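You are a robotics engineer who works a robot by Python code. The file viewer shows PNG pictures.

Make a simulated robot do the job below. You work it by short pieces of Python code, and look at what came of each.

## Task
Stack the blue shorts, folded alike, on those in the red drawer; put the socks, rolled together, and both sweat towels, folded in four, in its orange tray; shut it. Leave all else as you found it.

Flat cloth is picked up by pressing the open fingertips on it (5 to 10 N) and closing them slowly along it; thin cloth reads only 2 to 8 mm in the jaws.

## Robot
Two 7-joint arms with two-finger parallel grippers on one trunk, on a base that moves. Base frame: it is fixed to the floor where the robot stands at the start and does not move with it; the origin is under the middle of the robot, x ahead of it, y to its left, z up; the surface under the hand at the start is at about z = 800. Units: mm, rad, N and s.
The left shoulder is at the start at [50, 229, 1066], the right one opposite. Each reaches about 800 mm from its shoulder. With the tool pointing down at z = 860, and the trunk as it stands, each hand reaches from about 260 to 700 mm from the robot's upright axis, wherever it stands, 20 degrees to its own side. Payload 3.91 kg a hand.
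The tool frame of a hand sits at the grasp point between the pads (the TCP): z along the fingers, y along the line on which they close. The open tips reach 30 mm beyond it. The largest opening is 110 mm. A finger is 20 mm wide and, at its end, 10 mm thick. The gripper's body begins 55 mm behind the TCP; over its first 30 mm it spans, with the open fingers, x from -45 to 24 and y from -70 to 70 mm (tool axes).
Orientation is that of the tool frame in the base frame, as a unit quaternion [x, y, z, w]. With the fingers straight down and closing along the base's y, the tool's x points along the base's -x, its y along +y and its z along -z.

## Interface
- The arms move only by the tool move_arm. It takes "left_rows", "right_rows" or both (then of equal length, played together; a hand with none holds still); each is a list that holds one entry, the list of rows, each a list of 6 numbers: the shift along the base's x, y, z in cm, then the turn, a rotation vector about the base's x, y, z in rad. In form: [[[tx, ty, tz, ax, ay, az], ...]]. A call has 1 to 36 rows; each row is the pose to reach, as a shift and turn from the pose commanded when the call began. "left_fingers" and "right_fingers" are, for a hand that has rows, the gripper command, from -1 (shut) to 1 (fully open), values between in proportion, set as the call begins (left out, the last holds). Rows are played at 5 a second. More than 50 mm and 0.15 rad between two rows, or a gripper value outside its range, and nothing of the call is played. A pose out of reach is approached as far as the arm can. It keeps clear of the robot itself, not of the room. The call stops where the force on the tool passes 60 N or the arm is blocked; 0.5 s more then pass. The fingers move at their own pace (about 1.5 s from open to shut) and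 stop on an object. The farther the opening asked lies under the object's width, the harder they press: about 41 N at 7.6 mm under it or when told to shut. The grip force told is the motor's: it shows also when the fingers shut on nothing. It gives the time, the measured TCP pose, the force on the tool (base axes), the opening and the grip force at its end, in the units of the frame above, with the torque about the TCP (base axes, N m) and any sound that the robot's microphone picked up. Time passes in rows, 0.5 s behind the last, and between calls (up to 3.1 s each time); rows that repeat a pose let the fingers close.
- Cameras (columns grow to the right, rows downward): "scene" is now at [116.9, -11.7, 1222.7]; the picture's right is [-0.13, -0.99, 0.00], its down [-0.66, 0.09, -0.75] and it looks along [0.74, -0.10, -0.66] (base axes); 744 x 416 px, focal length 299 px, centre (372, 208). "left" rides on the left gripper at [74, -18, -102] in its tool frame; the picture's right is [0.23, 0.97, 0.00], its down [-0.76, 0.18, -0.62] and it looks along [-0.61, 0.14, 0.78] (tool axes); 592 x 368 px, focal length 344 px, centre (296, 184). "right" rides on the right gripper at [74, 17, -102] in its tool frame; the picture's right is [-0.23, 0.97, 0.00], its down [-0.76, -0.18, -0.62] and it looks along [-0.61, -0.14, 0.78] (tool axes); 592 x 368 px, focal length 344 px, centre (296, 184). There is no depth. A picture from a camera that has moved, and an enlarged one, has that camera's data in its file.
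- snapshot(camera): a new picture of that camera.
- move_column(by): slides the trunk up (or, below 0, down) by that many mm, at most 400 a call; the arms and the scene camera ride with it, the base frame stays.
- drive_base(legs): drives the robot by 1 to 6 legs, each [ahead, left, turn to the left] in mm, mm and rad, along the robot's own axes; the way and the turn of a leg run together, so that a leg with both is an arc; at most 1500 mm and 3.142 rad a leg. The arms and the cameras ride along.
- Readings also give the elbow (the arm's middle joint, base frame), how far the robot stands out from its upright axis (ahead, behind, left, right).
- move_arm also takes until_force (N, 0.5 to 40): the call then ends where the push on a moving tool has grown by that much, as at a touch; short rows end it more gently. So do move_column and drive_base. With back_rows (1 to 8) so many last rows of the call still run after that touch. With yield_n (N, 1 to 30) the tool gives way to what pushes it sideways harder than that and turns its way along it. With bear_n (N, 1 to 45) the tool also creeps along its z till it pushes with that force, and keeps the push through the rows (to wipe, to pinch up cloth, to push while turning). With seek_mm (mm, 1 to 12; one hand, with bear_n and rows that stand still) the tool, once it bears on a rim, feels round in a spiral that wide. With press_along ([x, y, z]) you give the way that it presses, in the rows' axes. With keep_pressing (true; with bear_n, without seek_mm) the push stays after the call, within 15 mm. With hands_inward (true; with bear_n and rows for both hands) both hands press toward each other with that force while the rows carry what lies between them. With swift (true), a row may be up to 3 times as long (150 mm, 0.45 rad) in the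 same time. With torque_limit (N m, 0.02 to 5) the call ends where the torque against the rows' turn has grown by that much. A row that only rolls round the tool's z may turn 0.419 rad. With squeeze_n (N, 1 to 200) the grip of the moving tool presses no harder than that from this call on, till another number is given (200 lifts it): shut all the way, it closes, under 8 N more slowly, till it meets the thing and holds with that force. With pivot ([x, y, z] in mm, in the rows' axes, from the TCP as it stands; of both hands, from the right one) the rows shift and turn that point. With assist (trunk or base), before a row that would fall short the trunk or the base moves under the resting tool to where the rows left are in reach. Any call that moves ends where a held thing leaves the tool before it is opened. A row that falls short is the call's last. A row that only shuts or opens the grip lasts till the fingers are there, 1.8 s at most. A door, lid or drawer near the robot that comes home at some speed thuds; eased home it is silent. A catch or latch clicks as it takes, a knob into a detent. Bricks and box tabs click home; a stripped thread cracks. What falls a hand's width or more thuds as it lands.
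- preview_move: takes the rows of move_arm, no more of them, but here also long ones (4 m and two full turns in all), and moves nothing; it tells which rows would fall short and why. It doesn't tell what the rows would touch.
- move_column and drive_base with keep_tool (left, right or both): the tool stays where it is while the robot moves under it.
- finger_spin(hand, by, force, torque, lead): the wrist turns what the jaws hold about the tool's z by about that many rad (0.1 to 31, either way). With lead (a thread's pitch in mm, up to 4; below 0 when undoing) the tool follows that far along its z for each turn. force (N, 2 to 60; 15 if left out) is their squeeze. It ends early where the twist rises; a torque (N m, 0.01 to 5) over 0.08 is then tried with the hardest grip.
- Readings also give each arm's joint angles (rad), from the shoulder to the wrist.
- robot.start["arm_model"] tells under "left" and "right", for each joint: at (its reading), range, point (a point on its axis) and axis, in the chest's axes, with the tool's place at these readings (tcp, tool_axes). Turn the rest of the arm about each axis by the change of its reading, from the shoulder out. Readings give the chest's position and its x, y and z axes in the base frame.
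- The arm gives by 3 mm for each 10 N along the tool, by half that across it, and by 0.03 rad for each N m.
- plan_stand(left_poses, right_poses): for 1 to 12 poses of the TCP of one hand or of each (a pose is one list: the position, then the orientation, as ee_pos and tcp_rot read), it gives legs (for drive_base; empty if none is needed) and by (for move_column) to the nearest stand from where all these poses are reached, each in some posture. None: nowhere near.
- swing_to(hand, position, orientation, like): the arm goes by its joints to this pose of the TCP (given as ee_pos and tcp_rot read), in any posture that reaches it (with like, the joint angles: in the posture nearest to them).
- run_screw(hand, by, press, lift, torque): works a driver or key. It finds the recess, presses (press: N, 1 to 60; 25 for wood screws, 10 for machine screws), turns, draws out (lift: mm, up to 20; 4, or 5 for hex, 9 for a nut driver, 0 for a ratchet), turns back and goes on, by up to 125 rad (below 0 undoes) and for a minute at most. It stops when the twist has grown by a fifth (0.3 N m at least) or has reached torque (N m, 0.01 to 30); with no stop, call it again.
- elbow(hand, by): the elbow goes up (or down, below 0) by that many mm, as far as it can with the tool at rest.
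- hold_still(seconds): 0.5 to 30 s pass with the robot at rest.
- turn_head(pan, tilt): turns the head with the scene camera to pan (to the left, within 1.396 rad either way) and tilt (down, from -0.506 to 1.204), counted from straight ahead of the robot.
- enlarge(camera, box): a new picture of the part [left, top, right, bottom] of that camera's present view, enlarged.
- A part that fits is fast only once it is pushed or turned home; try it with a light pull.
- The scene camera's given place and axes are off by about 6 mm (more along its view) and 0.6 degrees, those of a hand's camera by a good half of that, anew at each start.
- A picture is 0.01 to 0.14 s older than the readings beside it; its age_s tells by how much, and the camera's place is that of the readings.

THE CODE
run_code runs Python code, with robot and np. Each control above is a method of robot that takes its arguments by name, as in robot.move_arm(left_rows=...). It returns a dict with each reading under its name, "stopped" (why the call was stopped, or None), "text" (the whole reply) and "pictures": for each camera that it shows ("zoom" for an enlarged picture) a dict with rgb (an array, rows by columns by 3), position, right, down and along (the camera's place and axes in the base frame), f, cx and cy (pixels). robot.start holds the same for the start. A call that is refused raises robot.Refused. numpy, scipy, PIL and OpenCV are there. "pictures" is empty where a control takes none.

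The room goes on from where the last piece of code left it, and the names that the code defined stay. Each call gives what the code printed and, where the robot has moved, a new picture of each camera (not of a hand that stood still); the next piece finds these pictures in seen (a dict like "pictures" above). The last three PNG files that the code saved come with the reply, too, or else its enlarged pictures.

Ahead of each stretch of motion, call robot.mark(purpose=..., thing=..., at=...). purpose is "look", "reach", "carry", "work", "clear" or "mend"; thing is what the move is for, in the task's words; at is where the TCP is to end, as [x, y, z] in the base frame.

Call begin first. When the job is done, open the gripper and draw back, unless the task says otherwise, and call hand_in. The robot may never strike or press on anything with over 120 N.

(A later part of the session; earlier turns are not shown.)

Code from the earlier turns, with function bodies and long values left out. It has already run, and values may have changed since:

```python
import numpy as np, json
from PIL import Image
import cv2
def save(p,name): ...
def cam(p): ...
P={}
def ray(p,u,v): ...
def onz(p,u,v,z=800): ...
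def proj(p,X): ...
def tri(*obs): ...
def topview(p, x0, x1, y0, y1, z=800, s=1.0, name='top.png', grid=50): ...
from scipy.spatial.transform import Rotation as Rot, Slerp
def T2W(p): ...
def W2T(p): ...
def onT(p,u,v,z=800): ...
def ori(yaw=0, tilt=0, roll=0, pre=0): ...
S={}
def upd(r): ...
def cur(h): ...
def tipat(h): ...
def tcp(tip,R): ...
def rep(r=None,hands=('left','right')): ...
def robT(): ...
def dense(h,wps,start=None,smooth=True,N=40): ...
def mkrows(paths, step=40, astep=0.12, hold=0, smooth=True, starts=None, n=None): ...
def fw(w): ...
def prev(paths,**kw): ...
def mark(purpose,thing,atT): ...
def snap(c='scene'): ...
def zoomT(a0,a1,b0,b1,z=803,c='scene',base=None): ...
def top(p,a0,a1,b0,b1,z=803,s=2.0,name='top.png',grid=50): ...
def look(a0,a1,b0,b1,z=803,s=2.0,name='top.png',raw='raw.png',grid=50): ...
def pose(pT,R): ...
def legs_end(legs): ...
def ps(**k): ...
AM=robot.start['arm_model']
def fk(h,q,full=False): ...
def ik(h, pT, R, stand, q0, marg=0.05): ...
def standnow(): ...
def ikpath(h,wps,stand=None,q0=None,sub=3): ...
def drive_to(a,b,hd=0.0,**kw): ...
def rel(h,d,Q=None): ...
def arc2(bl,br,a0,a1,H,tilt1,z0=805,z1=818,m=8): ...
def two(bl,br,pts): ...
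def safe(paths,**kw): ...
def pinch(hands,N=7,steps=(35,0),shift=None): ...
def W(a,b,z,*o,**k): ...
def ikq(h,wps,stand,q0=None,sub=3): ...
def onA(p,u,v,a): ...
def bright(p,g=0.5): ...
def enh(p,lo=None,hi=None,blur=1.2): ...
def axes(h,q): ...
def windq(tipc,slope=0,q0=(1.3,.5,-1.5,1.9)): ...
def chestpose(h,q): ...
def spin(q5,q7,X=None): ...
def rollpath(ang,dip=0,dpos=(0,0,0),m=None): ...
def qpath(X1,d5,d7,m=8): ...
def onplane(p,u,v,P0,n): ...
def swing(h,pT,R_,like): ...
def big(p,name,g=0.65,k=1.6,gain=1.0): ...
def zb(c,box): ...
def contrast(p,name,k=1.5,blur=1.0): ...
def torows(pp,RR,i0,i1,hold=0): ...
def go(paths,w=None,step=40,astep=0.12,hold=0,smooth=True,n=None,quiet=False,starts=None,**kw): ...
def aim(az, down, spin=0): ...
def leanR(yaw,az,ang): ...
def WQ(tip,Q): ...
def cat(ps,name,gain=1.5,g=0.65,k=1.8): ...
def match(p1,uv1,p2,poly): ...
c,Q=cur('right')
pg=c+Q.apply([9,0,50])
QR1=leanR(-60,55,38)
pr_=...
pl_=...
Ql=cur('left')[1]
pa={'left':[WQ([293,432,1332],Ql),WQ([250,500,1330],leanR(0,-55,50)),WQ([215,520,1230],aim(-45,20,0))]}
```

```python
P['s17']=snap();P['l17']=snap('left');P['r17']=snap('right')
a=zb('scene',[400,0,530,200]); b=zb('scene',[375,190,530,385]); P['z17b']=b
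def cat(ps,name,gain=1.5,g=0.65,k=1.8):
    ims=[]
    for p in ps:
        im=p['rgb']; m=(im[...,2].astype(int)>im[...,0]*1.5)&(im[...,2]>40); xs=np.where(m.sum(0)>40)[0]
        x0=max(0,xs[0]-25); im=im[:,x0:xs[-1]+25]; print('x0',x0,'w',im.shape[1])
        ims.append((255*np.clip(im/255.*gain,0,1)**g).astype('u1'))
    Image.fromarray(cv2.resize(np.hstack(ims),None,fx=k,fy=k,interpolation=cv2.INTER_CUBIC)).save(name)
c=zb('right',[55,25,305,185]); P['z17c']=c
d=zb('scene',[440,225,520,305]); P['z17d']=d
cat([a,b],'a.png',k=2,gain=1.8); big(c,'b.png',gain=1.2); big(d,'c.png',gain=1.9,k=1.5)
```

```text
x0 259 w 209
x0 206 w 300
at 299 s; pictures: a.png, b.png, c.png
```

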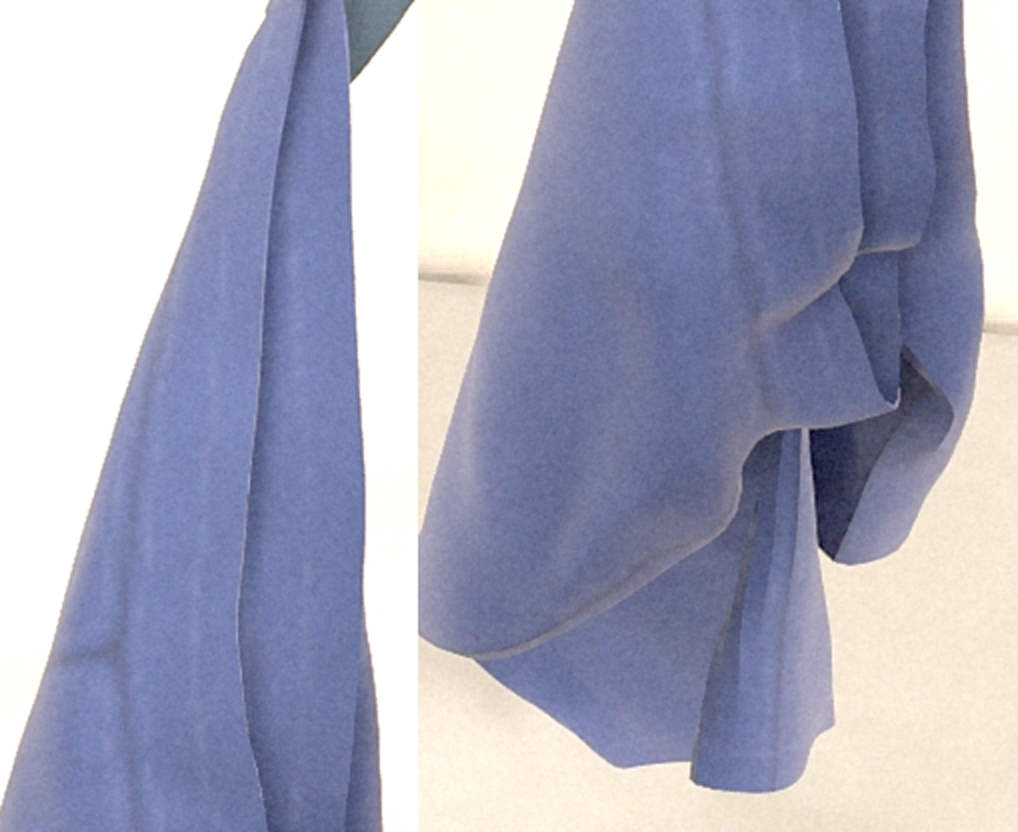

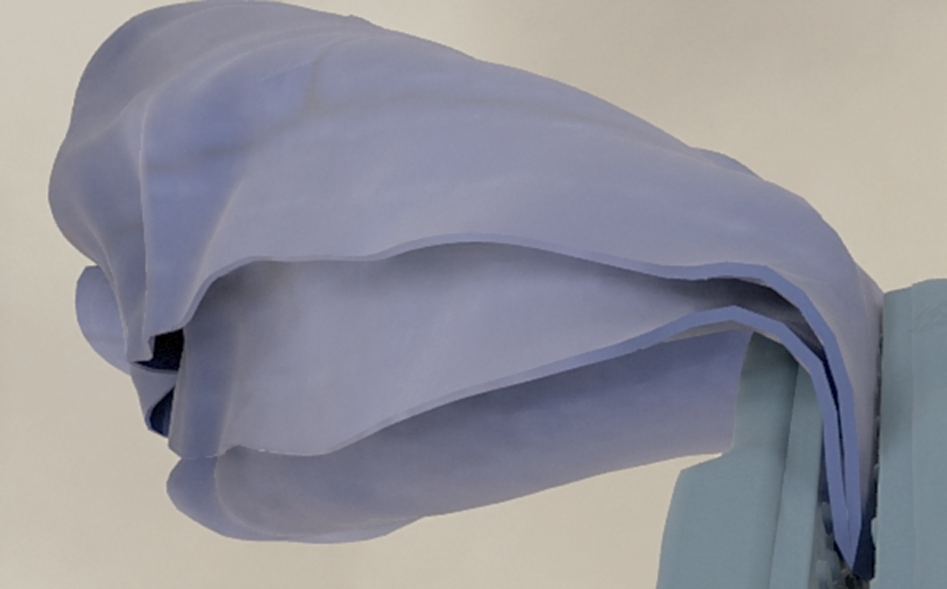

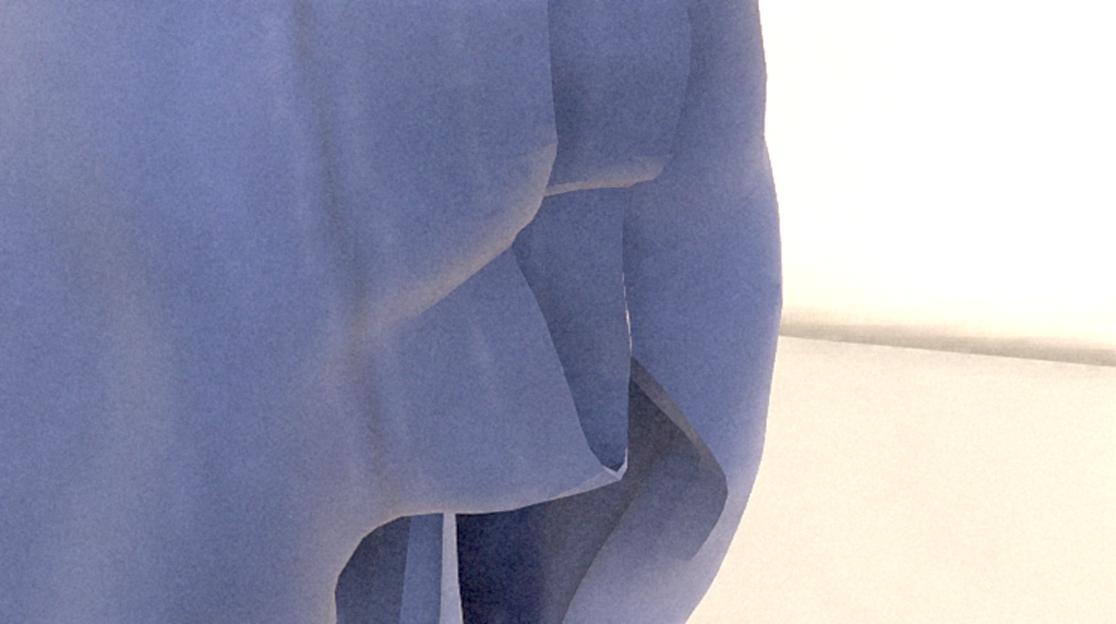

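```python
X,e=tri((P['z17c'],157/1.6,433/1.6),(P['z17d'],620/1.5,472/1.5)); C2=W2T(X); print(C2,e)
X,e=tri((P['z17c'],148/1.6,345/1.6),(P['z17d'],555/1.5,150/1.5)); print('crease front',W2T(X),e)
X,e=tri((P['z17c'],172/1.6,450/1.6),(P['z17d'],660/1.5,175/1.5)); print('crease back',W2T(X),e)
for uv in [(52,190),(130,360),(200,290),(310,110),(170,490)]: print(uv,[onT(P['z17c'],uv[0]/1.6,uv[1]/1.6,zz_)[:2] for zz_ in (1000,1120,1300)])
for a_ in (230,260,290): print(a_,onA(P['z17d'],385/1.5,520/1.5,a_))
print(tipat('right'))
```

```text
[ 212.37  246.65 1172.8 ] [array([ 0.6, -1.4]), array([3.2, 0.6])]
crease front [ 208.86  272.17 1240.13] [array([-1.8,  5.2]), array([-10.1,  -1.8])]
crease back [ 216.91  248.97 1231.16] [array([ 1.6, -4. ]), array([8.3, 1.1])]
(52, 190) [array([168.71, 321.67]), array([177.9 , 315.08]), array([191.67, 305.19])]
(130, 360) [array([199.01, 259.01]), array([202.36, 264.49]), array([207.38, 272.7 ])]
(200, 290) [array([222.3 , 292.01]), array([221.17, 291.13]), array([219.46, 289.81])]
(310, 110) [array([257.88, 374.46]), array([249.89, 357.7 ]), array([237.9 , 332.55])]
(170, 490) [array([216.87, 206.21]), array([216.78, 221.85]), array([216.64, 245.32])]
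230 [ 230.    280.32 1140.23]
260 [ 260.   273.6 1112.3]
290 [ 290.    266.89 1084.38]
[ 290.72  290.26 1489.64]
at 299 s; pictures: none, as the robot has not moved
```

```python
QL=aim(-35,10,0); zz=QL.apply([0,0,1]); est=np.array([255,290,1180.])
pa={'right':[WQ([293,250,1490],leanR(-108,15,40)),WQ([295,208,1490],leanR(-155,-22,42))],
    'left':[WQ([205,450,1210],aim(-40,14,0)),WQ(est-100*zz,QL)]}
mark('reach','blue shorts, second waistband corner',est)
r=safe(pa,astep=0.11,hold=3)
upd(robot.hold_still(seconds=1.5))
P['s18']=snap();P['l18']=snap('left');P['r18']=snap('right')
P['z18']=zb('scene',[400,180,560,340]); big(P['z18'],'a.png',gain=1.8,k=1.6)
```

```text
15 rows: left hand would fall short: row 8, 9, 10, 11, 12, 13, 14, 15 (row 8: joint 4 at its end (1 is at the shoulder); short by 13.0 mm and 0.017 rad; the last pose is in reach with the trunk moved by -150.0 mm; with assist the robot looks for a place from which the rows are in reach)
Traceback (most recent call last):
  File "code118", line 5, in <module>
    r=safe(pa,astep=0.11,hold=3)
  File "code20", line 4, in safe
    if 'every row is in reach' not in r['text']: raise RuntimeError('not in reach')
                                                 ^^^^^^^^^^^^^^^^^^^^^^^^^^^^^^^^^^
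RuntimeError: not in reach
at 300 s; pictures: scene
```

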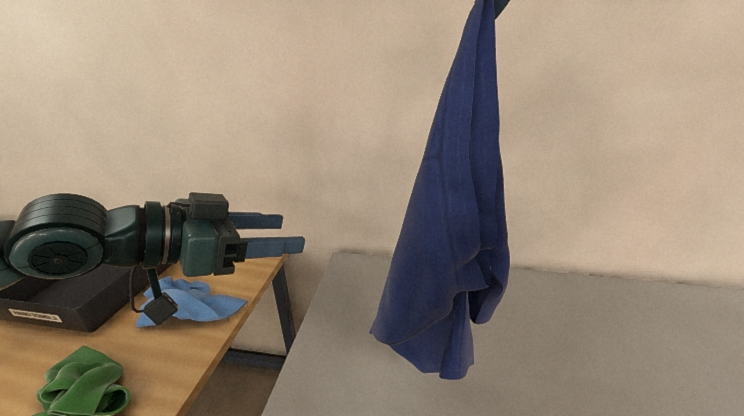

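```python
QL=aim(-48,10,0); zz=QL.apply([0,0,1]); est=np.array([278,285,1180.])
pa={'right':[WQ([300,250,1490],leanR(-110,15,40)),WQ([310,205,1490],leanR(-162,-22,42))],
    'left':[WQ([220,455,1210],aim(-46,15,0)),WQ(est-100*zz,QL)]}
r=safe(pa,astep=0.11,hold=3)
upd(robot.hold_still(seconds=2.0))
P['s18']=snap();P['l18']=snap('left');P['r18']=snap('right')
P['z18']=zb('scene',[400,180,560,340]); big(P['z18'],'a.png',gain=1.8,k=1.6)
```

```text
16 rows: every row is in reach
t 306.7 stopped: None []
  right tcp [ 290.37  211.29 1512.9 ] tip [ 309.01  203.63 1490.67] z [0.62, -0.26, -0.74] y [0.16, -0.88, 0.44] F [ 0.37  0.17 -2.5 ] w 4.0 g 6.8 q [2.618, 0.222, -1.998, 1.115, -1.29, 1.609, 0.38]
  left tcp [ 191.99  380.22 1202.8 ] tip [ 211.75  358.27 1197.52] z [0.66, -0.73, -0.18] y [0.74, 0.67, 0.0] F [ 0.24 -1.28  1.5 ] w 64.0 g 0.1 q [1.215, 0.956, -1.358, 2.412, 0.237, -0.649, 1.159]
at 309 s; pictures: scene, right, left, a.png
```

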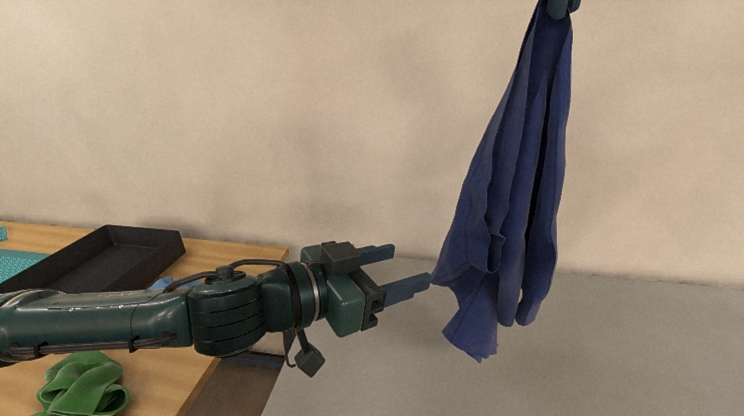

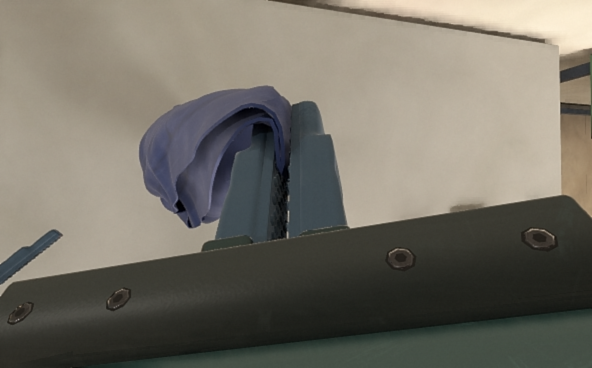

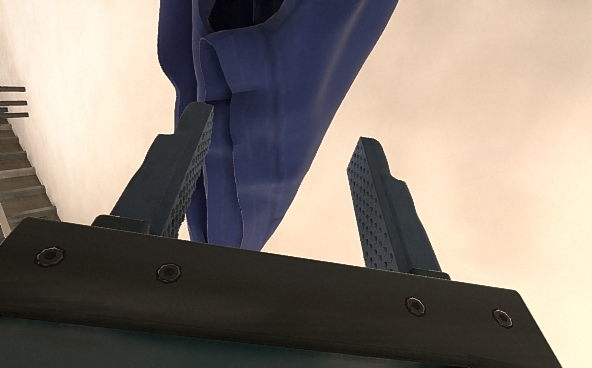

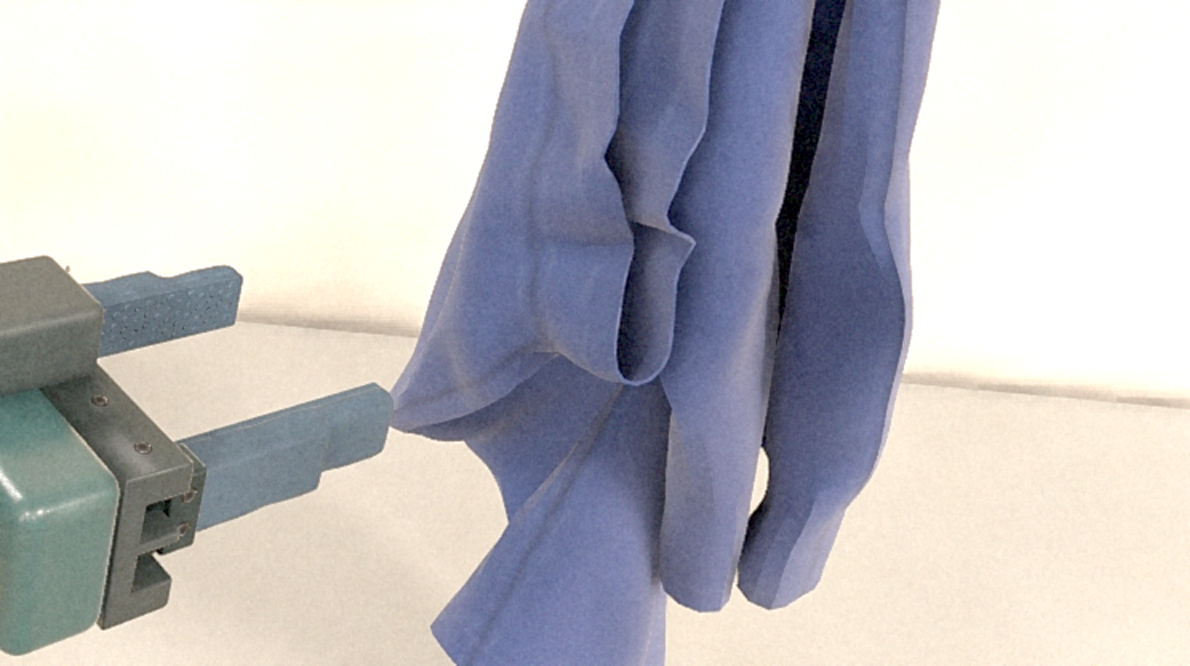

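```python
z18=P['z18']; zl18=zb('left',[180,10,300,130]); zr18=zb('right',[140,170,240,240]); big(zl18,'a.png',gain=1.5,k=1.5); big(zr18,'b.png',gain=1.2,k=1.5)
X,e=tri((z18,637/1.6,383/1.6),(P['l18'],203,38)); C2=W2T(X); print(C2,e,proj(P['r18'],X))
X,e=tri((z18,693/1.6,243/1.6),(P['l18'],199,98)); print('crease back',W2T(X),e)
X,e=tri((z18,633/1.6,235/1.6),(P['l18'],230,92)); print('crease front',W2T(X),e)
X,e=tri((z18,553/1.6,352/1.6),(P['l18'],262,28)); print('band low line at seam',W2T(X),e)
```

```text
[ 231.58  243.72 1181.18] [array([-1.8, -3.1]), array([-2.2, -2.3])] [189.93 229.55]
crease back [ 242.85  231.47 1227.33] [array([1. , 1.5]), array([0.9, 0.9])]
crease front [ 259.52  245.19 1218.16] [array([0.7, 1. ]), array([0.6, 0.6])]
band low line at seam [ 261.14  264.54 1167.53] [array([-1.8, -2.7]), array([-1.9, -2.2])]
at 312 s; pictures: a.png, b.png
```

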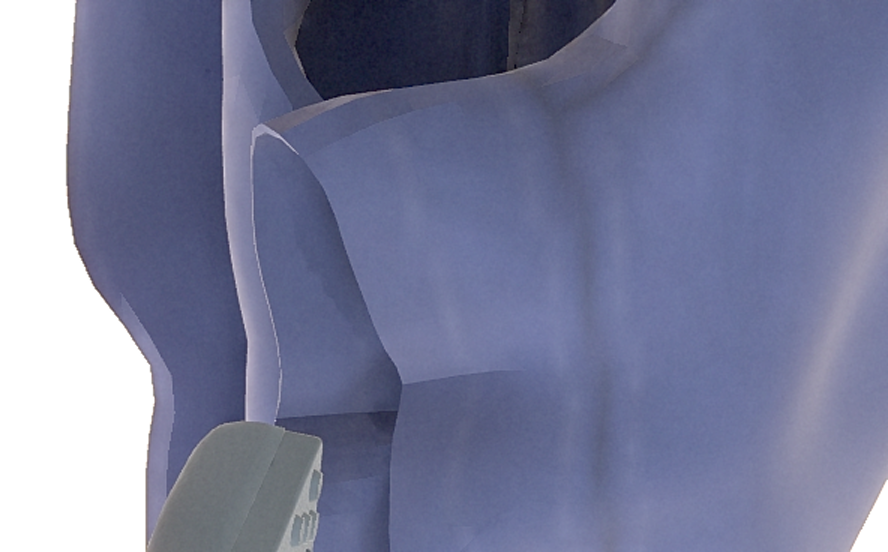

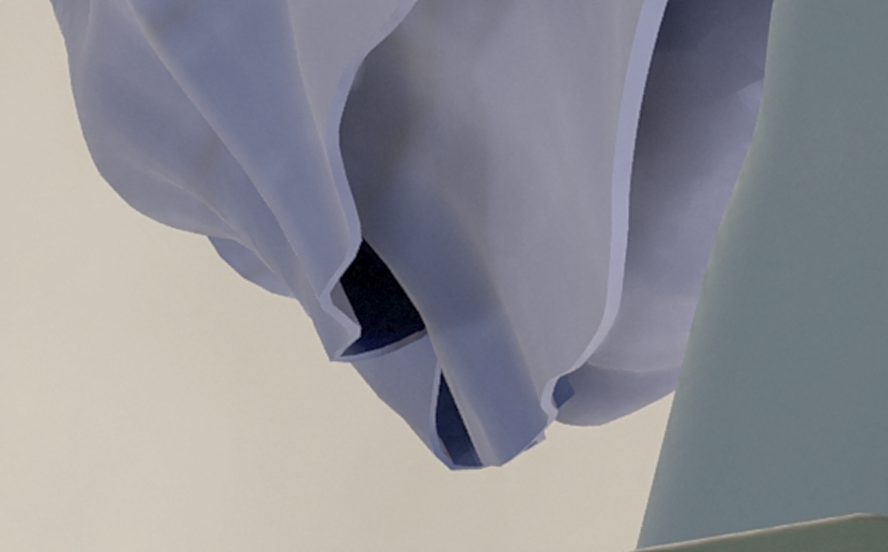

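```python
Q0=cur('right')[1]; Q1=Rot.from_euler('z',-35,degrees=True)*Q0
QL=aim(-10,20,0); zz=QL.apply([0,0,1]); est=np.array([275,335,1122.])
pa={'right':[WQ([315,258,1430],Q1)],'left':[WQ(est-75*zz+[0,0,8],QL)]}
ikpath('right',pa['right']);ikpath('left',pa['left'])
mark('reach','blue shorts, second waistband corner',est)
r=safe(pa,astep=0.07,step=15,hold=3)
upd(robot.hold_still(seconds=2.0))
P['s19']=snap();P['l19']=snap('left');P['r19']=snap('right')
```

```text
right [ 304.  275. 1452.] err 0.0 0.000 [2.43, -0.2, -2.13, 0.69, -1.28, 1.91, 0.83] elbow [  26.  189. 1496.]
left [ 178.  352. 1166.] err 0.0 0.000 [1.15, 0.36, -1.44, 2.39, 0.0, -1.87, 1.39] elbow [  97.  659. 1157.]
10 rows: every row is in reach
t 315.3 stopped: None []
  right tcp [ 304.36  275.51 1452.6 ] tip [ 315.4   258.62 1430.4 ] z [0.37, -0.56, -0.74] y [-0.38, -0.82, 0.43] F [ 0.69  0.13 -2.2 ] w 4.0 g 7.0 q [2.426, -0.206, -2.149, 0.677, -1.278, 1.901, 0.826]
  left tcp [ 178.41  351.99 1165.6 ] tip [ 206.18  347.02 1155.42] z [0.93, -0.17, -0.34] y [0.18, 0.98, -0.0] F [ 0.42 -1.14  0.9 ] w 64.0 g 0.2 q [1.122, 0.36, -1.414, 2.375, -0.019, -1.843, 1.356]
at 318 s; pictures: scene, right, left
```

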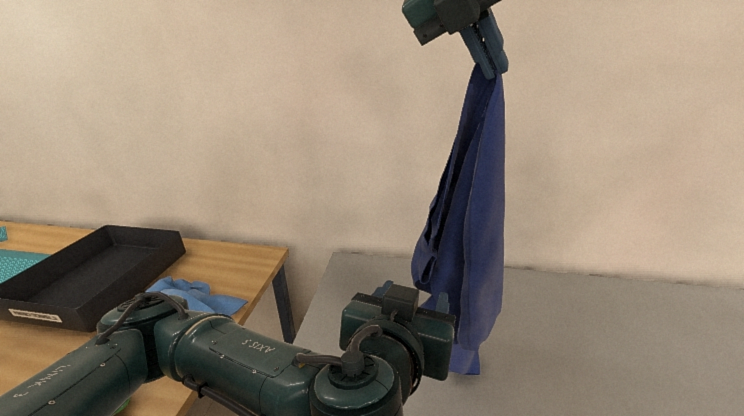

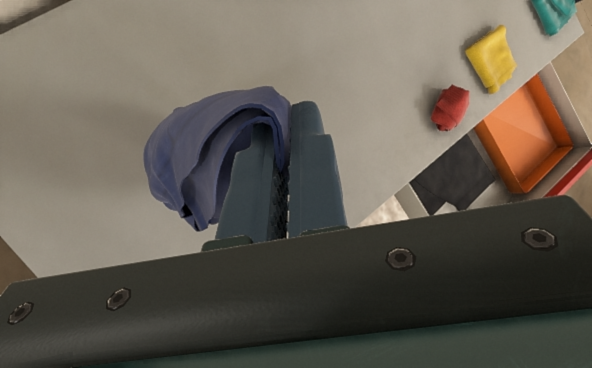

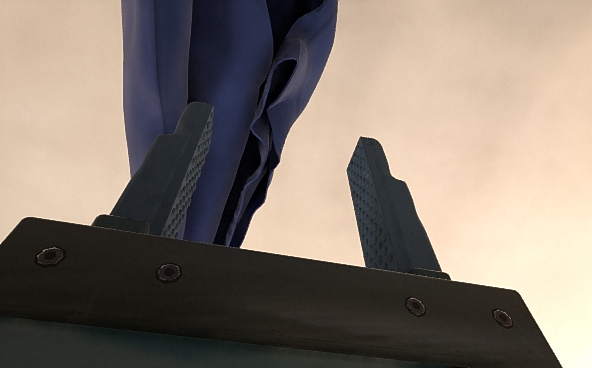

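```python
z19=zb('scene',[395,230,475,305]); zl19=zb('left',[225,30,345,150]); big(z19,'a.png',gain=1.9,k=1.5); big(zl19,'b.png',gain=1.8,k=1.5)
P['z19']=z19;P['zl19']=zl19
```

```text
at 320 s; pictures: a.png, b.png
```

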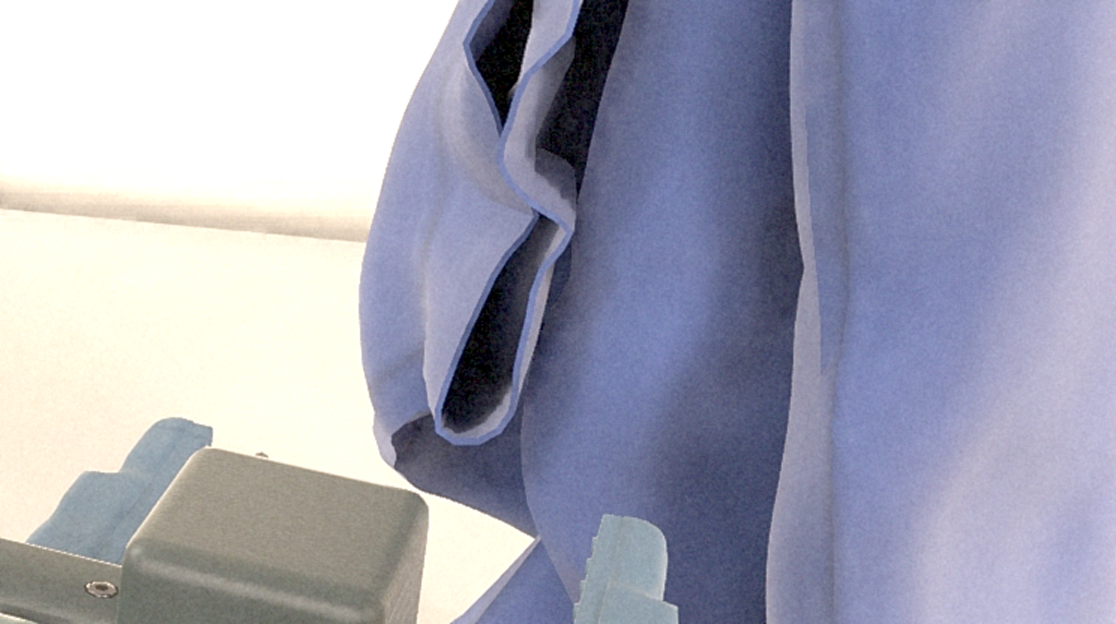

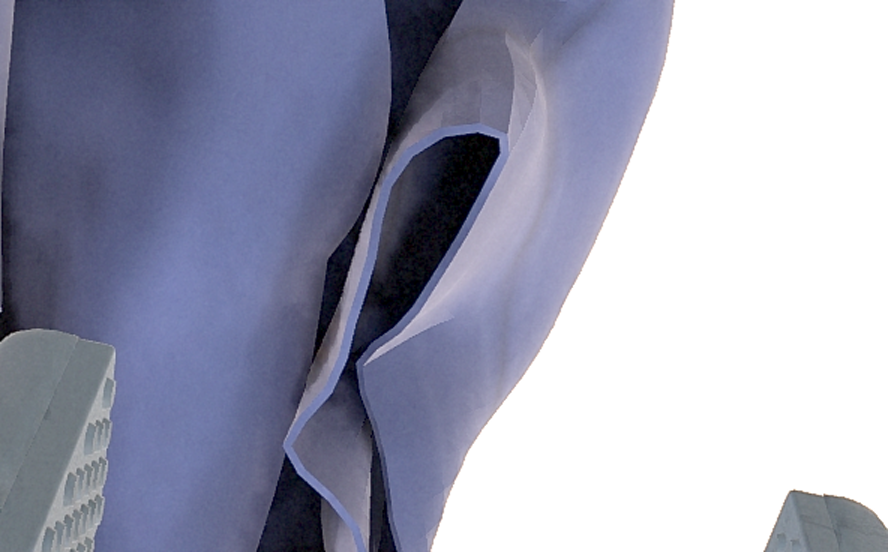

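```python
c,Q=cur('left')
for n,o in dict(kink=[(z19,438/1.5,430/1.5),(zl19,505/1.5,137/1.5)],bottom=[(z19,470/1.5,443/1.5),(zl19,470/1.5,126/1.5)],crease=[(z19,572/1.5,228/1.5),(zl19,287/1.5,446/1.5)],creaseF=[(z19,535/1.5,215/1.5),(zl19,360/1.5,365/1.5)]).items():
    X,e=tri(*o); print(n,W2T(X),e,Q.inv().apply(W2T(X)-c))
print([proj(P['l19'],T2W(c+Q.apply([10,s*32,30]))) for s in(-1,1)])
top(bright(P['r19'],0.7),200,400,200,400,z=1130,s=3,grid=25)
```

```text
kink [ 260.69  334.74 1124.8 ] [array([-7.4, -1.5]), array([-11.4,  -3.3])] [10.05 -2.46 92.97]
bottom [ 258.59  329.61 1124.48] [array([-10.7,  -2.4]), array([-16.3,  -4.8])] [10.77 -7.88 91.98]
crease [ 268.4   313.75 1169.47] [array([-7.1, -1.9]), array([-9.5, -2.8])] [-35.73 -21.91  88.42]
creaseF [ 285.45  318.84 1158.73] [array([-6.4, -1.5]), array([-8.4, -2.5])] [-31.05 -13.88 107.  ]
[array([222.89,  94.86]), array([371.17, 126.52])]
at 320 s; pictures: top.png
```

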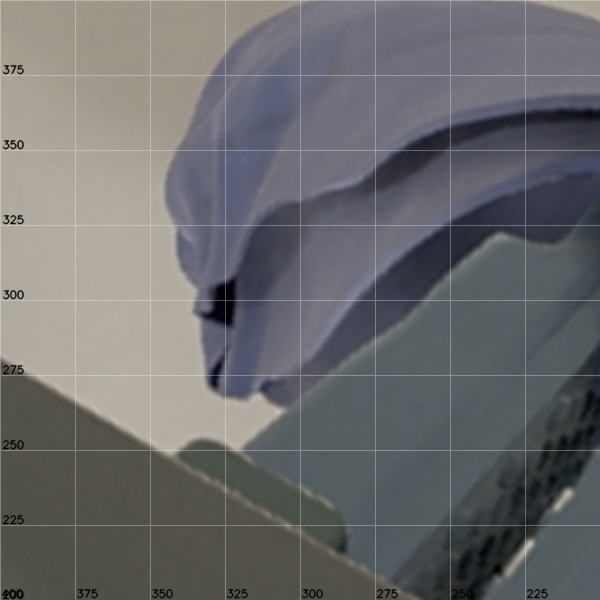

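```python
Q2=Q*Rot.from_euler('z',14,degrees=True)
pa={'left':[(c+Q.apply([-1,-4,45]),Q2),(c+Q.apply([-2,-4.5,90]),Q2)]}
mark('reach','blue shorts, second waistband corner',pa['left'][-1][0])
r=safe(pa,w={'left':38},step=[18,14])
big(zb('left',[170,30,420,200]),'a.png',gain=1.8,k=1.5); big(zb('scene',[385,230,485,330]),'b.png',gain=1.9,k=1.5)
```

```text
6 rows: every row is in reach
t 321.9 stopped: None []
  left tcp [ 260.84  332.2  1137.1 ] tip [ 288.62  327.4  1126.85] z [0.93, -0.16, -0.34] y [0.25, 0.94, 0.23] F [ 0.19 -0.98  0.7 ] w 38.0 g 0.1 q [1.199, 0.365, -1.477, 2.075, 0.028, -1.552, 1.182]
at 322 s; pictures: scene, left, a.png, b.png
```

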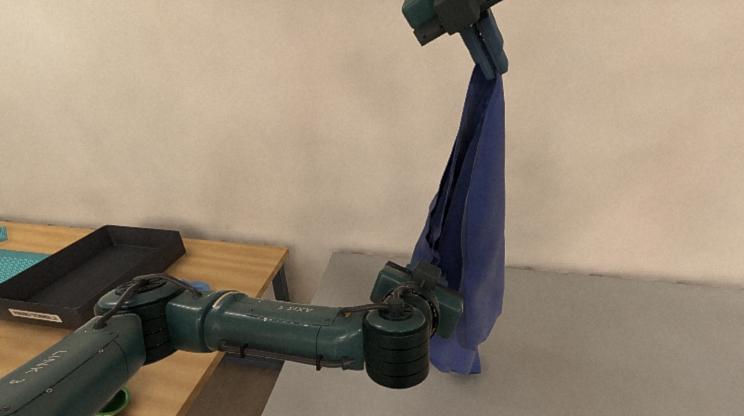

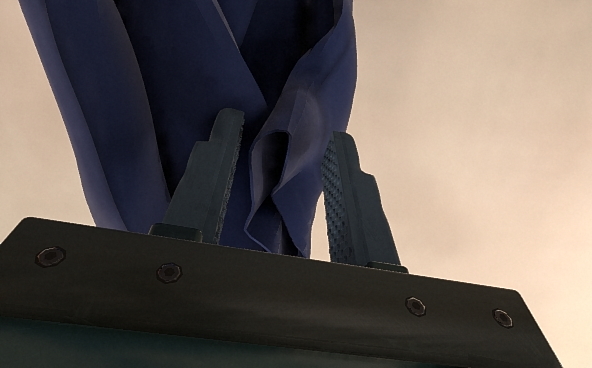

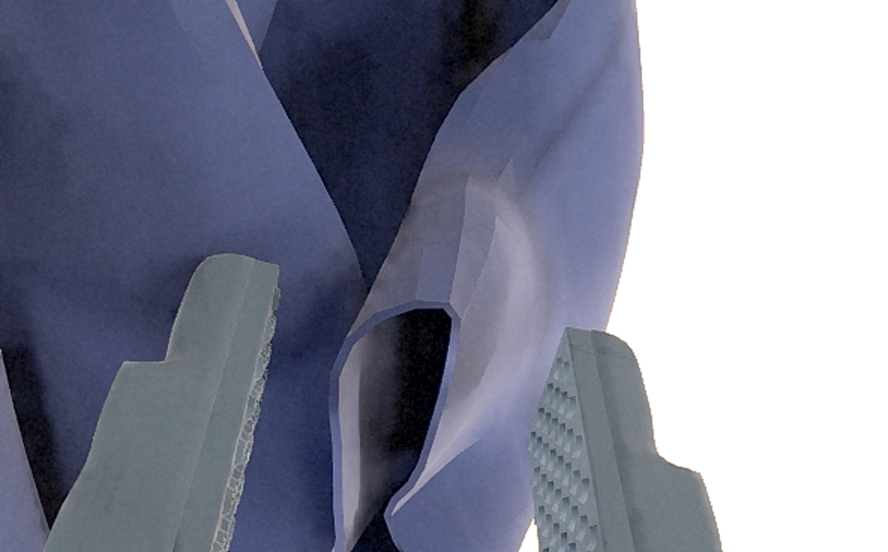

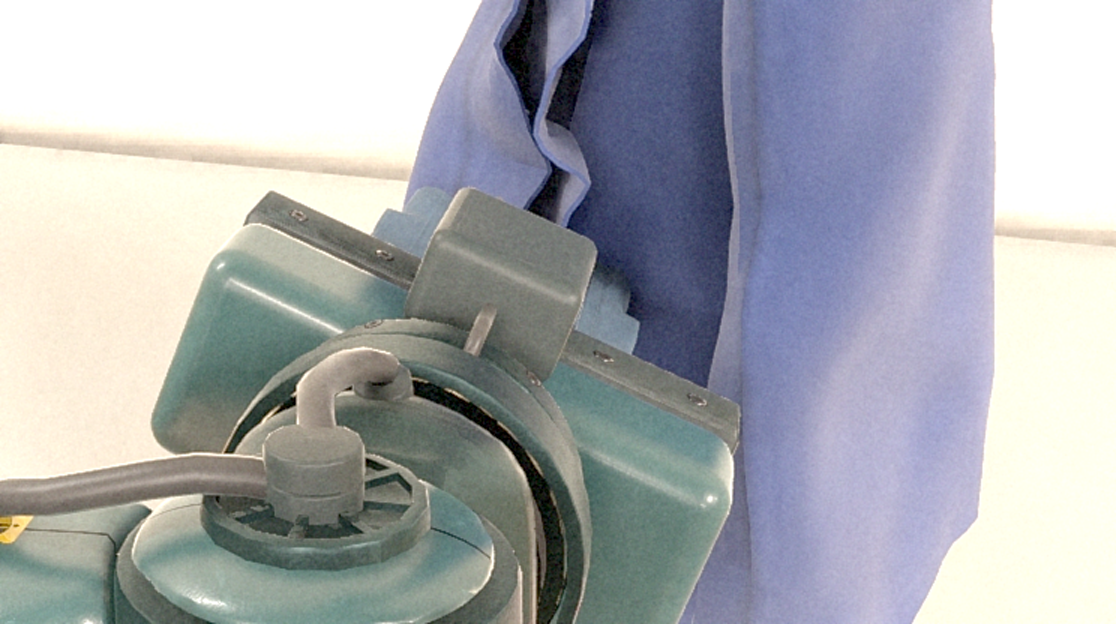

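```python
mark('reach','blue shorts',tuple(cur('left')[0]))
r=go({'left':[cur('left')]},w={'left':0},n=1,hold=1)
print(r['text'][:1500])
```

```text
t 323.7 stopped: None []
  left tcp [ 261.29  332.49 1137.4 ] tip [ 289.07  327.69 1127.15] z [0.93, -0.16, -0.34] y [0.25, 0.94, 0.23] F [ 0.11 -1.1   0.6 ] w 3.0 g 41.4 q [1.199, 0.367, -1.475, 2.075, 0.03, -1.55, 1.18]
clock: 323.7
left_ee_pos: [746.6, 278.0, 1137.4]
left_tcp_rot: [0.244, 0.782, -0.032, 0.573]
left_contact_force: [-0.1, -1.1, 0.6]
left_mean force: [0.04, -1.06, 0.69]
left_wrist_torque: [0.07, 0.07, 0.1]
left_gripper_width: 3.0
left_grip_force: 41.4
left_joint angles: [1.199, 0.367, -1.475, 2.075, 0.03, -1.55, 1.18]
left_elbow: [645.9, 631.9, 1169.8]
right_ee_pos: [778.3, 213.9, 1451.9]
right_tcp_rot: [0.906, -0.222, 0.213, 0.291]
right_contact_force: [0.6, 0.1, -2.2]
right_mean force: [0.67, 0.09, -2.1]
right_wrist_torque: [0.12, 0.15, -0.03]
right_gripper_width: 4.0
right_grip_force: 6.9
right_joint angles: [2.426, -0.204, -2.149, 0.681, -1.276, 1.899, 0.827]
right_elbow: [487.1, 183.1, 1494.8]
left joints allow a turn about the tool's z of: [5.411, -2.618]
trunk travel left (down, up): [-496.0, 7.0]
robot x, y, heading: [268.0, 376.9, -0.192]
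stands out: [570.0, 300.0, 370.0, 300.0]
chest position: [264.8, 378.6, 1276.0]
chest axes: [[0.982, -0.1891, -0.0002], [0.1891, 0.982, 0.0], [0.0002, -0.0001, 1.0]]
head pan, tilt: [0.15, 0.499]
at 324 s; pictures: scene, left
```

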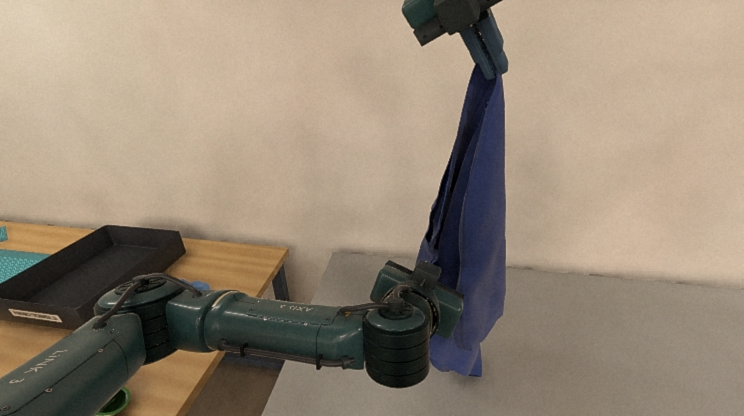

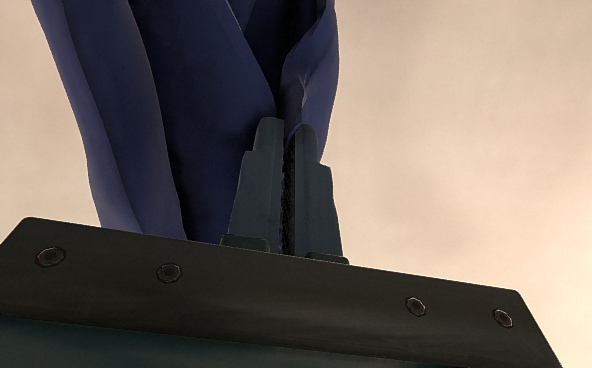

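```python
z=robot.enlarge(camera='left',box=[200,40,400,270])
```

```text
at 326 s; pictures: 477_zoom.png
```

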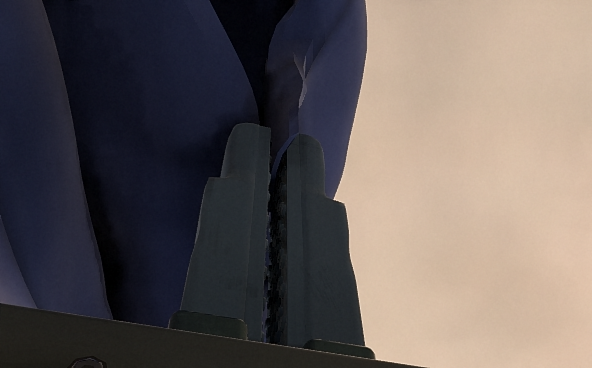

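```python
tl,tr=tipat('left'),tipat('right'); print(tl,tr,np.linalg.norm(tl-tr), np.linalg.norm(cur('left')[0]-cur('right')[0]))
def spread(mid1,tiltL,tiltR,D=312,n=6):
    m0=(tl+tr)/2; d0=(tr-tl); D0=np.linalg.norm(d0); d0=d0/D0; d1=np.array([0,-1.,0])
    om=np.arccos(d0@d1)
    sL=Slerp([0,1],Rot.concatenate([cur('left')[1],ori(0,tiltL,0,-90)])); sR=Slerp([0,1],Rot.concatenate([cur('right')[1],ori(0,tiltR,0,-90)]))
    L=[];Rr=[]
    for s in np.arange(1,n+1)/n:
        d=(np.sin((1-s)*om)*d0+np.sin(s*om)*d1)/np.sin(om); m=m0+(np.array(mid1)-m0)*s; DD=D0+(D-D0)*s-25*np.sin(np.pi*s)
        L.append(WQ(m-d*DD/2,sL(s))); Rr.append(WQ(m+d*DD/2,sR(s)))
    return {'left':L,'right':Rr}
print(standnow())
for mid,tL,tR in [((440,330,1300),30,30),((480,330,1290),35,35),((500,330,1290),40,40)]:
    pa=spread(mid,tL,tR); print(mid,tL,tR)
    for h in pa: ikpath(h,[cur(h)]+pa[h])
print(np.array(AM['right']['range']))
```

```text
[ 289.07  327.69 1127.15] [ 315.42  258.52 1429.7 ] 311.4708990349398 322.5274406930362
(np.float64(-227.35632855570287), np.float64(340.51002506851665), np.float64(-0.0046374495742505795), 1276.0)
(440, 330, 1300) 30 30
left [ 261.  332. 1137.] err 0.0 0.000 [1.2, 0.37, -1.48, 2.09, 0.03, -1.56, 1.18] elbow [ 101.  661. 1170.]
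left [ 287.  370. 1161.] err 0.0 0.000 [1.32, 0.52, -1.42, 2.09, 0.33, -1.41, 0.92] elbow [  95.  705. 1210.]
left [ 314.  402. 1189.] err 0.0 0.000 [1.45, 0.61, -1.38, 2.01, 0.64, -1.31, 0.6] elbow [  88.  730. 1249.]
left [ 341.  429. 1220.] err 0.0 0.000 [1.57, 0.63, -1.35, 1.85, 0.92, -1.29, 0.22] elbow [  86.  736. 1281.]
left [ 369.  453. 1252.] err 0.0 0.000 [1.67, 0.59, -1.34, 1.64, 1.14, -1.35, -0.17] elbow [  90.  725. 1308.]
left [ 397.  472. 1288.] err 0.0 0.000 [1.77, 0.5, -1.34, 1.36, 1.27, -1.45, -0.54] elbow [ 100.  698. 1337.]
left [ 425.  486. 1326.] err 0.0 0.000 [1.88, 0.33, -1.37, 0.99, 1.33, -1.57, -0.93] elbow [ 109.  650. 1370.]
right [ 304.  275. 1452.] err 0.0 0.000 [2.43, -0.2, -2.14, 0.7, -1.27, 1.9, 0.84] elbow [  25.  188. 1497.]
right [ 323.  249. 1438.] err 0.0 0.000 [2.46, -0.04, -2.12, 0.93, -1.31, 1.74, 0.64] elbow [  25.  141. 1509.]
right [ 342.  227. 1421.] err 0.0 0.000 [2.44, 0.09, -2.1, 1.08, -1.36, 1.6, 0.4] elbow [  29.  100. 1507.]
right [ 362.  209. 1401.] err 0.0 0.000 [2.4, 0.2, -2.07, 1.15, -1.39, 1.47, 0.12] elbow [  35.   66. 1497.]
right [ 382.  193. 1379.] err 0.0 0.000 [2.34, 0.28, -2.05, 1.17, -1.4, 1.38, -0.2] elbow [  45.   40. 1480.]
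right [ 403.  181. 1354.] err 0.0 0.000 [2.25, 0.34, -2.01, 1.12, -1.37, 1.31, -0.57] elbow [  58.   25. 1458.]
right [ 425.  174. 1326.] err 0.0 0.000 [2.15, 0.34, -1.95, 0.99, -1.32, 1.29, -0.96] elbow [  76.   25. 1433.]
(480, 330, 1290) 35 35
left [ 261.  332. 1137.] err 0.0 0.000 [1.2, 0.37, -1.48, 2.09, 0.03, -1.56, 1.18] elbow [ 101.  661. 1170.]
left [ 294.  370. 1159.] err 0.0 0.000 [1.32, 0.51, -1.43, 2.07, 0.3, -1.4, 0.92] elbow [  96.  703. 1210.]
left [ 327.  402. 1185.] err 0.0 0.000 [1.45, 0.6, -1.4, 1.97, 0.59, -1.28, 0.6] elbow [  90.  726. 1247.]
left [ 361.  429. 1214.] err 0.0 0.000 [1.57, 0.61, -1.39, 1.8, 0.86, -1.24, 0.22] elbow [  89.  730. 1279.]
left [ 394.  453. 1244.] err 0.0 0.000 [1.67, 0.57, -1.39, 1.58, 1.07, -1.27, -0.17] elbow [  95.  718. 1306.]
left [ 428.  472. 1278.] err 0.0 0.000 [1.76, 0.46, -1.39, 1.28, 1.21, -1.34, -0.57] elbow [ 105.  689. 1333.]
left [ 463.  486. 1315.] err 0.0 0.000 [1.85, 0.28, -1.4, 0.86, 1.28, -1.42, -0.98] elbow [ 115.  634. 1363.]
right [ 304.  275. 1452.] err 0.0 0.000 [2.43, -0.2, -2.14, 0.7, -1.27, 1.9, 0.84] elbow [  25.  188. 1497.]
right [ 330.  250. 1436.] err 0.0 0.000 [2.44, -0.06, -2.13, 0.91, -1.33, 1.73, 0.64] elbow [  28.  145. 1506.]
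right [ 355.  228. 1417.] err 0.0 0.000 [2.42, 0.06, -2.12, 1.04, -1.39, 1.57, 0.4] elbow [  34.  107. 1503.]
right [ 381.  209. 1395.] err 0.0 0.000 [2.38, 0.17, -2.1, 1.11, -1.43, 1.43, 0.13] elbow [  42.   76. 1492.]
right [ 408.  193. 1371.] err 0.0 0.000 [2.31, 0.25, -2.08, 1.11, -1.44, 1.3, -0.2] elbow [  54.   51. 1473.]
right [ 435.  181. 1345.] err 0.0 0.000 [2.21, 0.29, -2.04, 1.04, -1.42, 1.22, -0.58] elbow [  69.   38. 1449.]
right [ 463.  174. 1315.] err 0.0 0.000 [2.09, 0.28, -1.97, 0.87, -1.35, 1.18, -1.01] elbow [  89.   42. 1418.]
(500, 330, 1290) 40 40
left [ 261.  332. 1137.] err 0.0 0.000 [1.2, 0.37, -1.48, 2.09, 0.03, -1.56, 1.18] elbow [ 101.  661. 1170.]
left [ 297.  370. 1159.] err 0.0 0.000 [1.32, 0.51, -1.43, 2.06, 0.29, -1.4, 0.93] elbow [  97.  701. 1209.]
left [ 333.  401. 1185.] err 0.0 0.000 [1.45, 0.59, -1.41, 1.96, 0.55, -1.28, 0.61] elbow [  92.  723. 1247.]
left [ 370.  429. 1213.] err 0.0 0.000 [1.57, 0.6, -1.41, 1.79, 0.8, -1.21, 0.25] elbow [  91.  728. 1278.]
left [ 406.  452. 1243.] err 0.0 0.000 [1.67, 0.56, -1.41, 1.56, 1.01, -1.22, -0.15] elbow [  96.  716. 1305.]
left [ 443.  472. 1277.] err 0.0 0.000 [1.75, 0.46, -1.42, 1.27, 1.15, -1.27, -0.55] elbow [ 106.  688. 1331.]
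left [ 481.  486. 1313.] err 0.0 0.000 [1.84, 0.28, -1.42, 0.86, 1.23, -1.32, -0.97] elbow [ 116.  633. 1359.]
right [ 304.  275. 1452.] err 0.0 0.000 [2.43, -0.2, -2.14, 0.7, -1.27, 1.9, 0.84] elbow [  25.  188. 1497.]
right [ 333.  250. 1436.] err 0.0 0.000 [2.44, -0.07, -2.14, 0.9, -1.34, 1.72, 0.64] elbow [  29.  148. 1505.]
right [ 361.  228. 1416.] err 0.0 0.000 [2.42, 0.05, -2.13, 1.04, -1.41, 1.55, 0.41] elbow [  35.  111. 1502.]
right [ 390.  210. 1394.] err 0.0 0.000 [2.37, 0.15, -2.13, 1.11, -1.46, 1.39, 0.15] elbow [  44.   80. 1491.]
right [ 420.  194. 1370.] err 0.0 0.000 [2.3, 0.23, -2.11, 1.11, -1.49, 1.25, -0.16] elbow [  56.   56. 1473.]
right [ 450.  181. 1343.] err 0.0 0.000 [2.2, 0.28, -2.07, 1.04, -1.47, 1.14, -0.54] elbow [  71.   41. 1447.]
right [ 481.  174. 1313.] err 0.0 0.000 [2.07, 0.27, -2.0, 0.86, -1.4, 1.08, -0.99] elbow [  91.   44. 1414.]
[[-1.15  2.97]
 [-0.4   2.57]
 [-2.57  2.57]
 [ 0.03  2.51]
 [-2.86  2.86]
 [-2.01  2.01]
 [-3.    3.  ]]
at 326 s; pictures: none, as the robot has not moved
```

```python
pa=spread((510,320,1290),35,35)
qe={}
for h in pa:
    w_,m_,Q=ikq(h,[cur(h)]+pa[h],standnow()); qe[h]=Q[-1]; print(h,w_,m_,np.round(Q[-1],2))
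for cz in (1276,1180):
    st=standnow()[:3]+(cz,)
    print('chest',cz)
    for h,b in(('left',476),('right',164)):
        ikpath(h,[W(510,b,1290-(1276-cz),0,35,0,-90),W(400,b,1130,0,35,0,-90),W(250,b,980,0,35,0,-90),W(130,b,870,0,35,0,-90),W(70,b,815,0,35,0,-90)],st,qe[h])
```

```text
left 0.010808608032219945 0.4249687573701033 [ 1.86  0.1  -1.39  0.52  1.28 -1.36 -1.15]
right 0.006082404650162779 0.10705783144765557 [ 2.    0.16 -1.94  0.56 -1.32  1.21 -1.19]
chest 1276
left [ 493.  476. 1315.] err 0.0 0.000 [1.86, 0.1, -1.39, 0.51, 1.28, -1.36, -1.15] elbow [ 120.  579. 1368.]
left [ 383.  476. 1155.] err 0.0 0.000 [1.59, 0.57, -1.5, 1.56, 1.07, -1.33, -0.53] elbow [  97.  718. 1284.]
left [ 233.  476. 1005.] err 0.0 0.000 [1.3, 0.75, -1.68, 2.11, 0.63, -1.36, -0.05] elbow [  56.  765. 1209.]
left [113. 476. 895.] err 0.0 0.000 [0.98, 0.74, -1.9, 2.23, 0.14, -1.44, 0.23] elbow [  22.  764. 1136.]
left [ 53. 476. 840.] err 0.0 0.000 [0.81, 0.7, -2.01, 2.17, -0.09, -1.46, 0.35] elbow [  -1.  754. 1097.]
right [ 493.  164. 1315.] err 0.0 0.000 [2.0, 0.16, -1.94, 0.56, -1.32, 1.21, -1.19] elbow [ 105.   77. 1399.]
right [ 383.  164. 1155.] err 0.0 0.000 [2.04, 0.56, -2.15, 1.59, -1.73, 0.92, -0.46] elbow [  68.  -40. 1390.]
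right [ 233.  164. 1005.] err 0.0 0.000 [1.8, 0.72, -2.26, 2.14, -2.44, 1.04, 0.2] elbow [  60.  -84. 1318.]
right [113. 164. 895.] err 6.1 0.070 [1.56, 0.52, -2.52, 2.25, -2.81, 1.24, 0.7] elbow [  95.  -35. 1257.]
right [ 53. 164. 840.] err 15.6 0.168 [1.34, 0.4, -2.52, 2.19, -2.81, 1.39, 0.79] elbow [ 100.    1. 1194.]
chest 1180
left [ 493.  476. 1219.] err 0.0 0.000 [1.86, 0.1, -1.39, 0.51, 1.28, -1.36, -1.15] elbow [ 120.  579. 1272.]
left [ 383.  476. 1155.] err 0.0 0.000 [1.75, 0.53, -1.42, 1.48, 1.21, -1.47, -0.62] elbow [  97.  707. 1233.]
left [ 233.  476. 1005.] err 0.0 0.000 [1.5, 0.77, -1.57, 2.19, 0.9, -1.48, -0.11] elbow [  60.  770. 1164.]
left [113. 476. 895.] err 0.1 0.000 [1.21, 0.77, -1.83, 2.46, 0.41, -1.59, 0.21] elbow [  43.  771. 1092.]
left [ 53. 476. 840.] err 1.4 0.003 [0.97, 0.74, -1.96, 2.46, 0.09, -1.67, 0.3] elbow [  20.  763. 1037.]
right [ 493.  164. 1219.] err 0.0 0.000 [2.0, 0.16, -1.94, 0.56, -1.32, 1.21, -1.19] elbow [ 105.   77. 1303.]
right [ 383.  164. 1155.] err 0.0 0.000 [2.18, 0.55, -2.07, 1.5, -1.53, 1.07, -0.63] elbow [  51.  -36. 1329.]
right [ 233.  164. 1005.] err 0.0 0.000 [2.08, 0.77, -2.22, 2.22, -2.12, 1.06, 0.04] elbow [  31.  -94. 1284.]
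right [113. 164. 895.] err 9.5 0.019 [1.68, 0.75, -2.33, 2.46, -2.68, 1.31, 0.46] elbow [  57.  -91. 1193.]
right [ 53. 164. 840.] err 11.8 0.078 [1.55, 0.49, -2.52, 2.46, -2.81, 1.47, 0.79] elbow [ 100.  -26. 1159.]
at 326 s; pictures: none, as the robot has not moved
```

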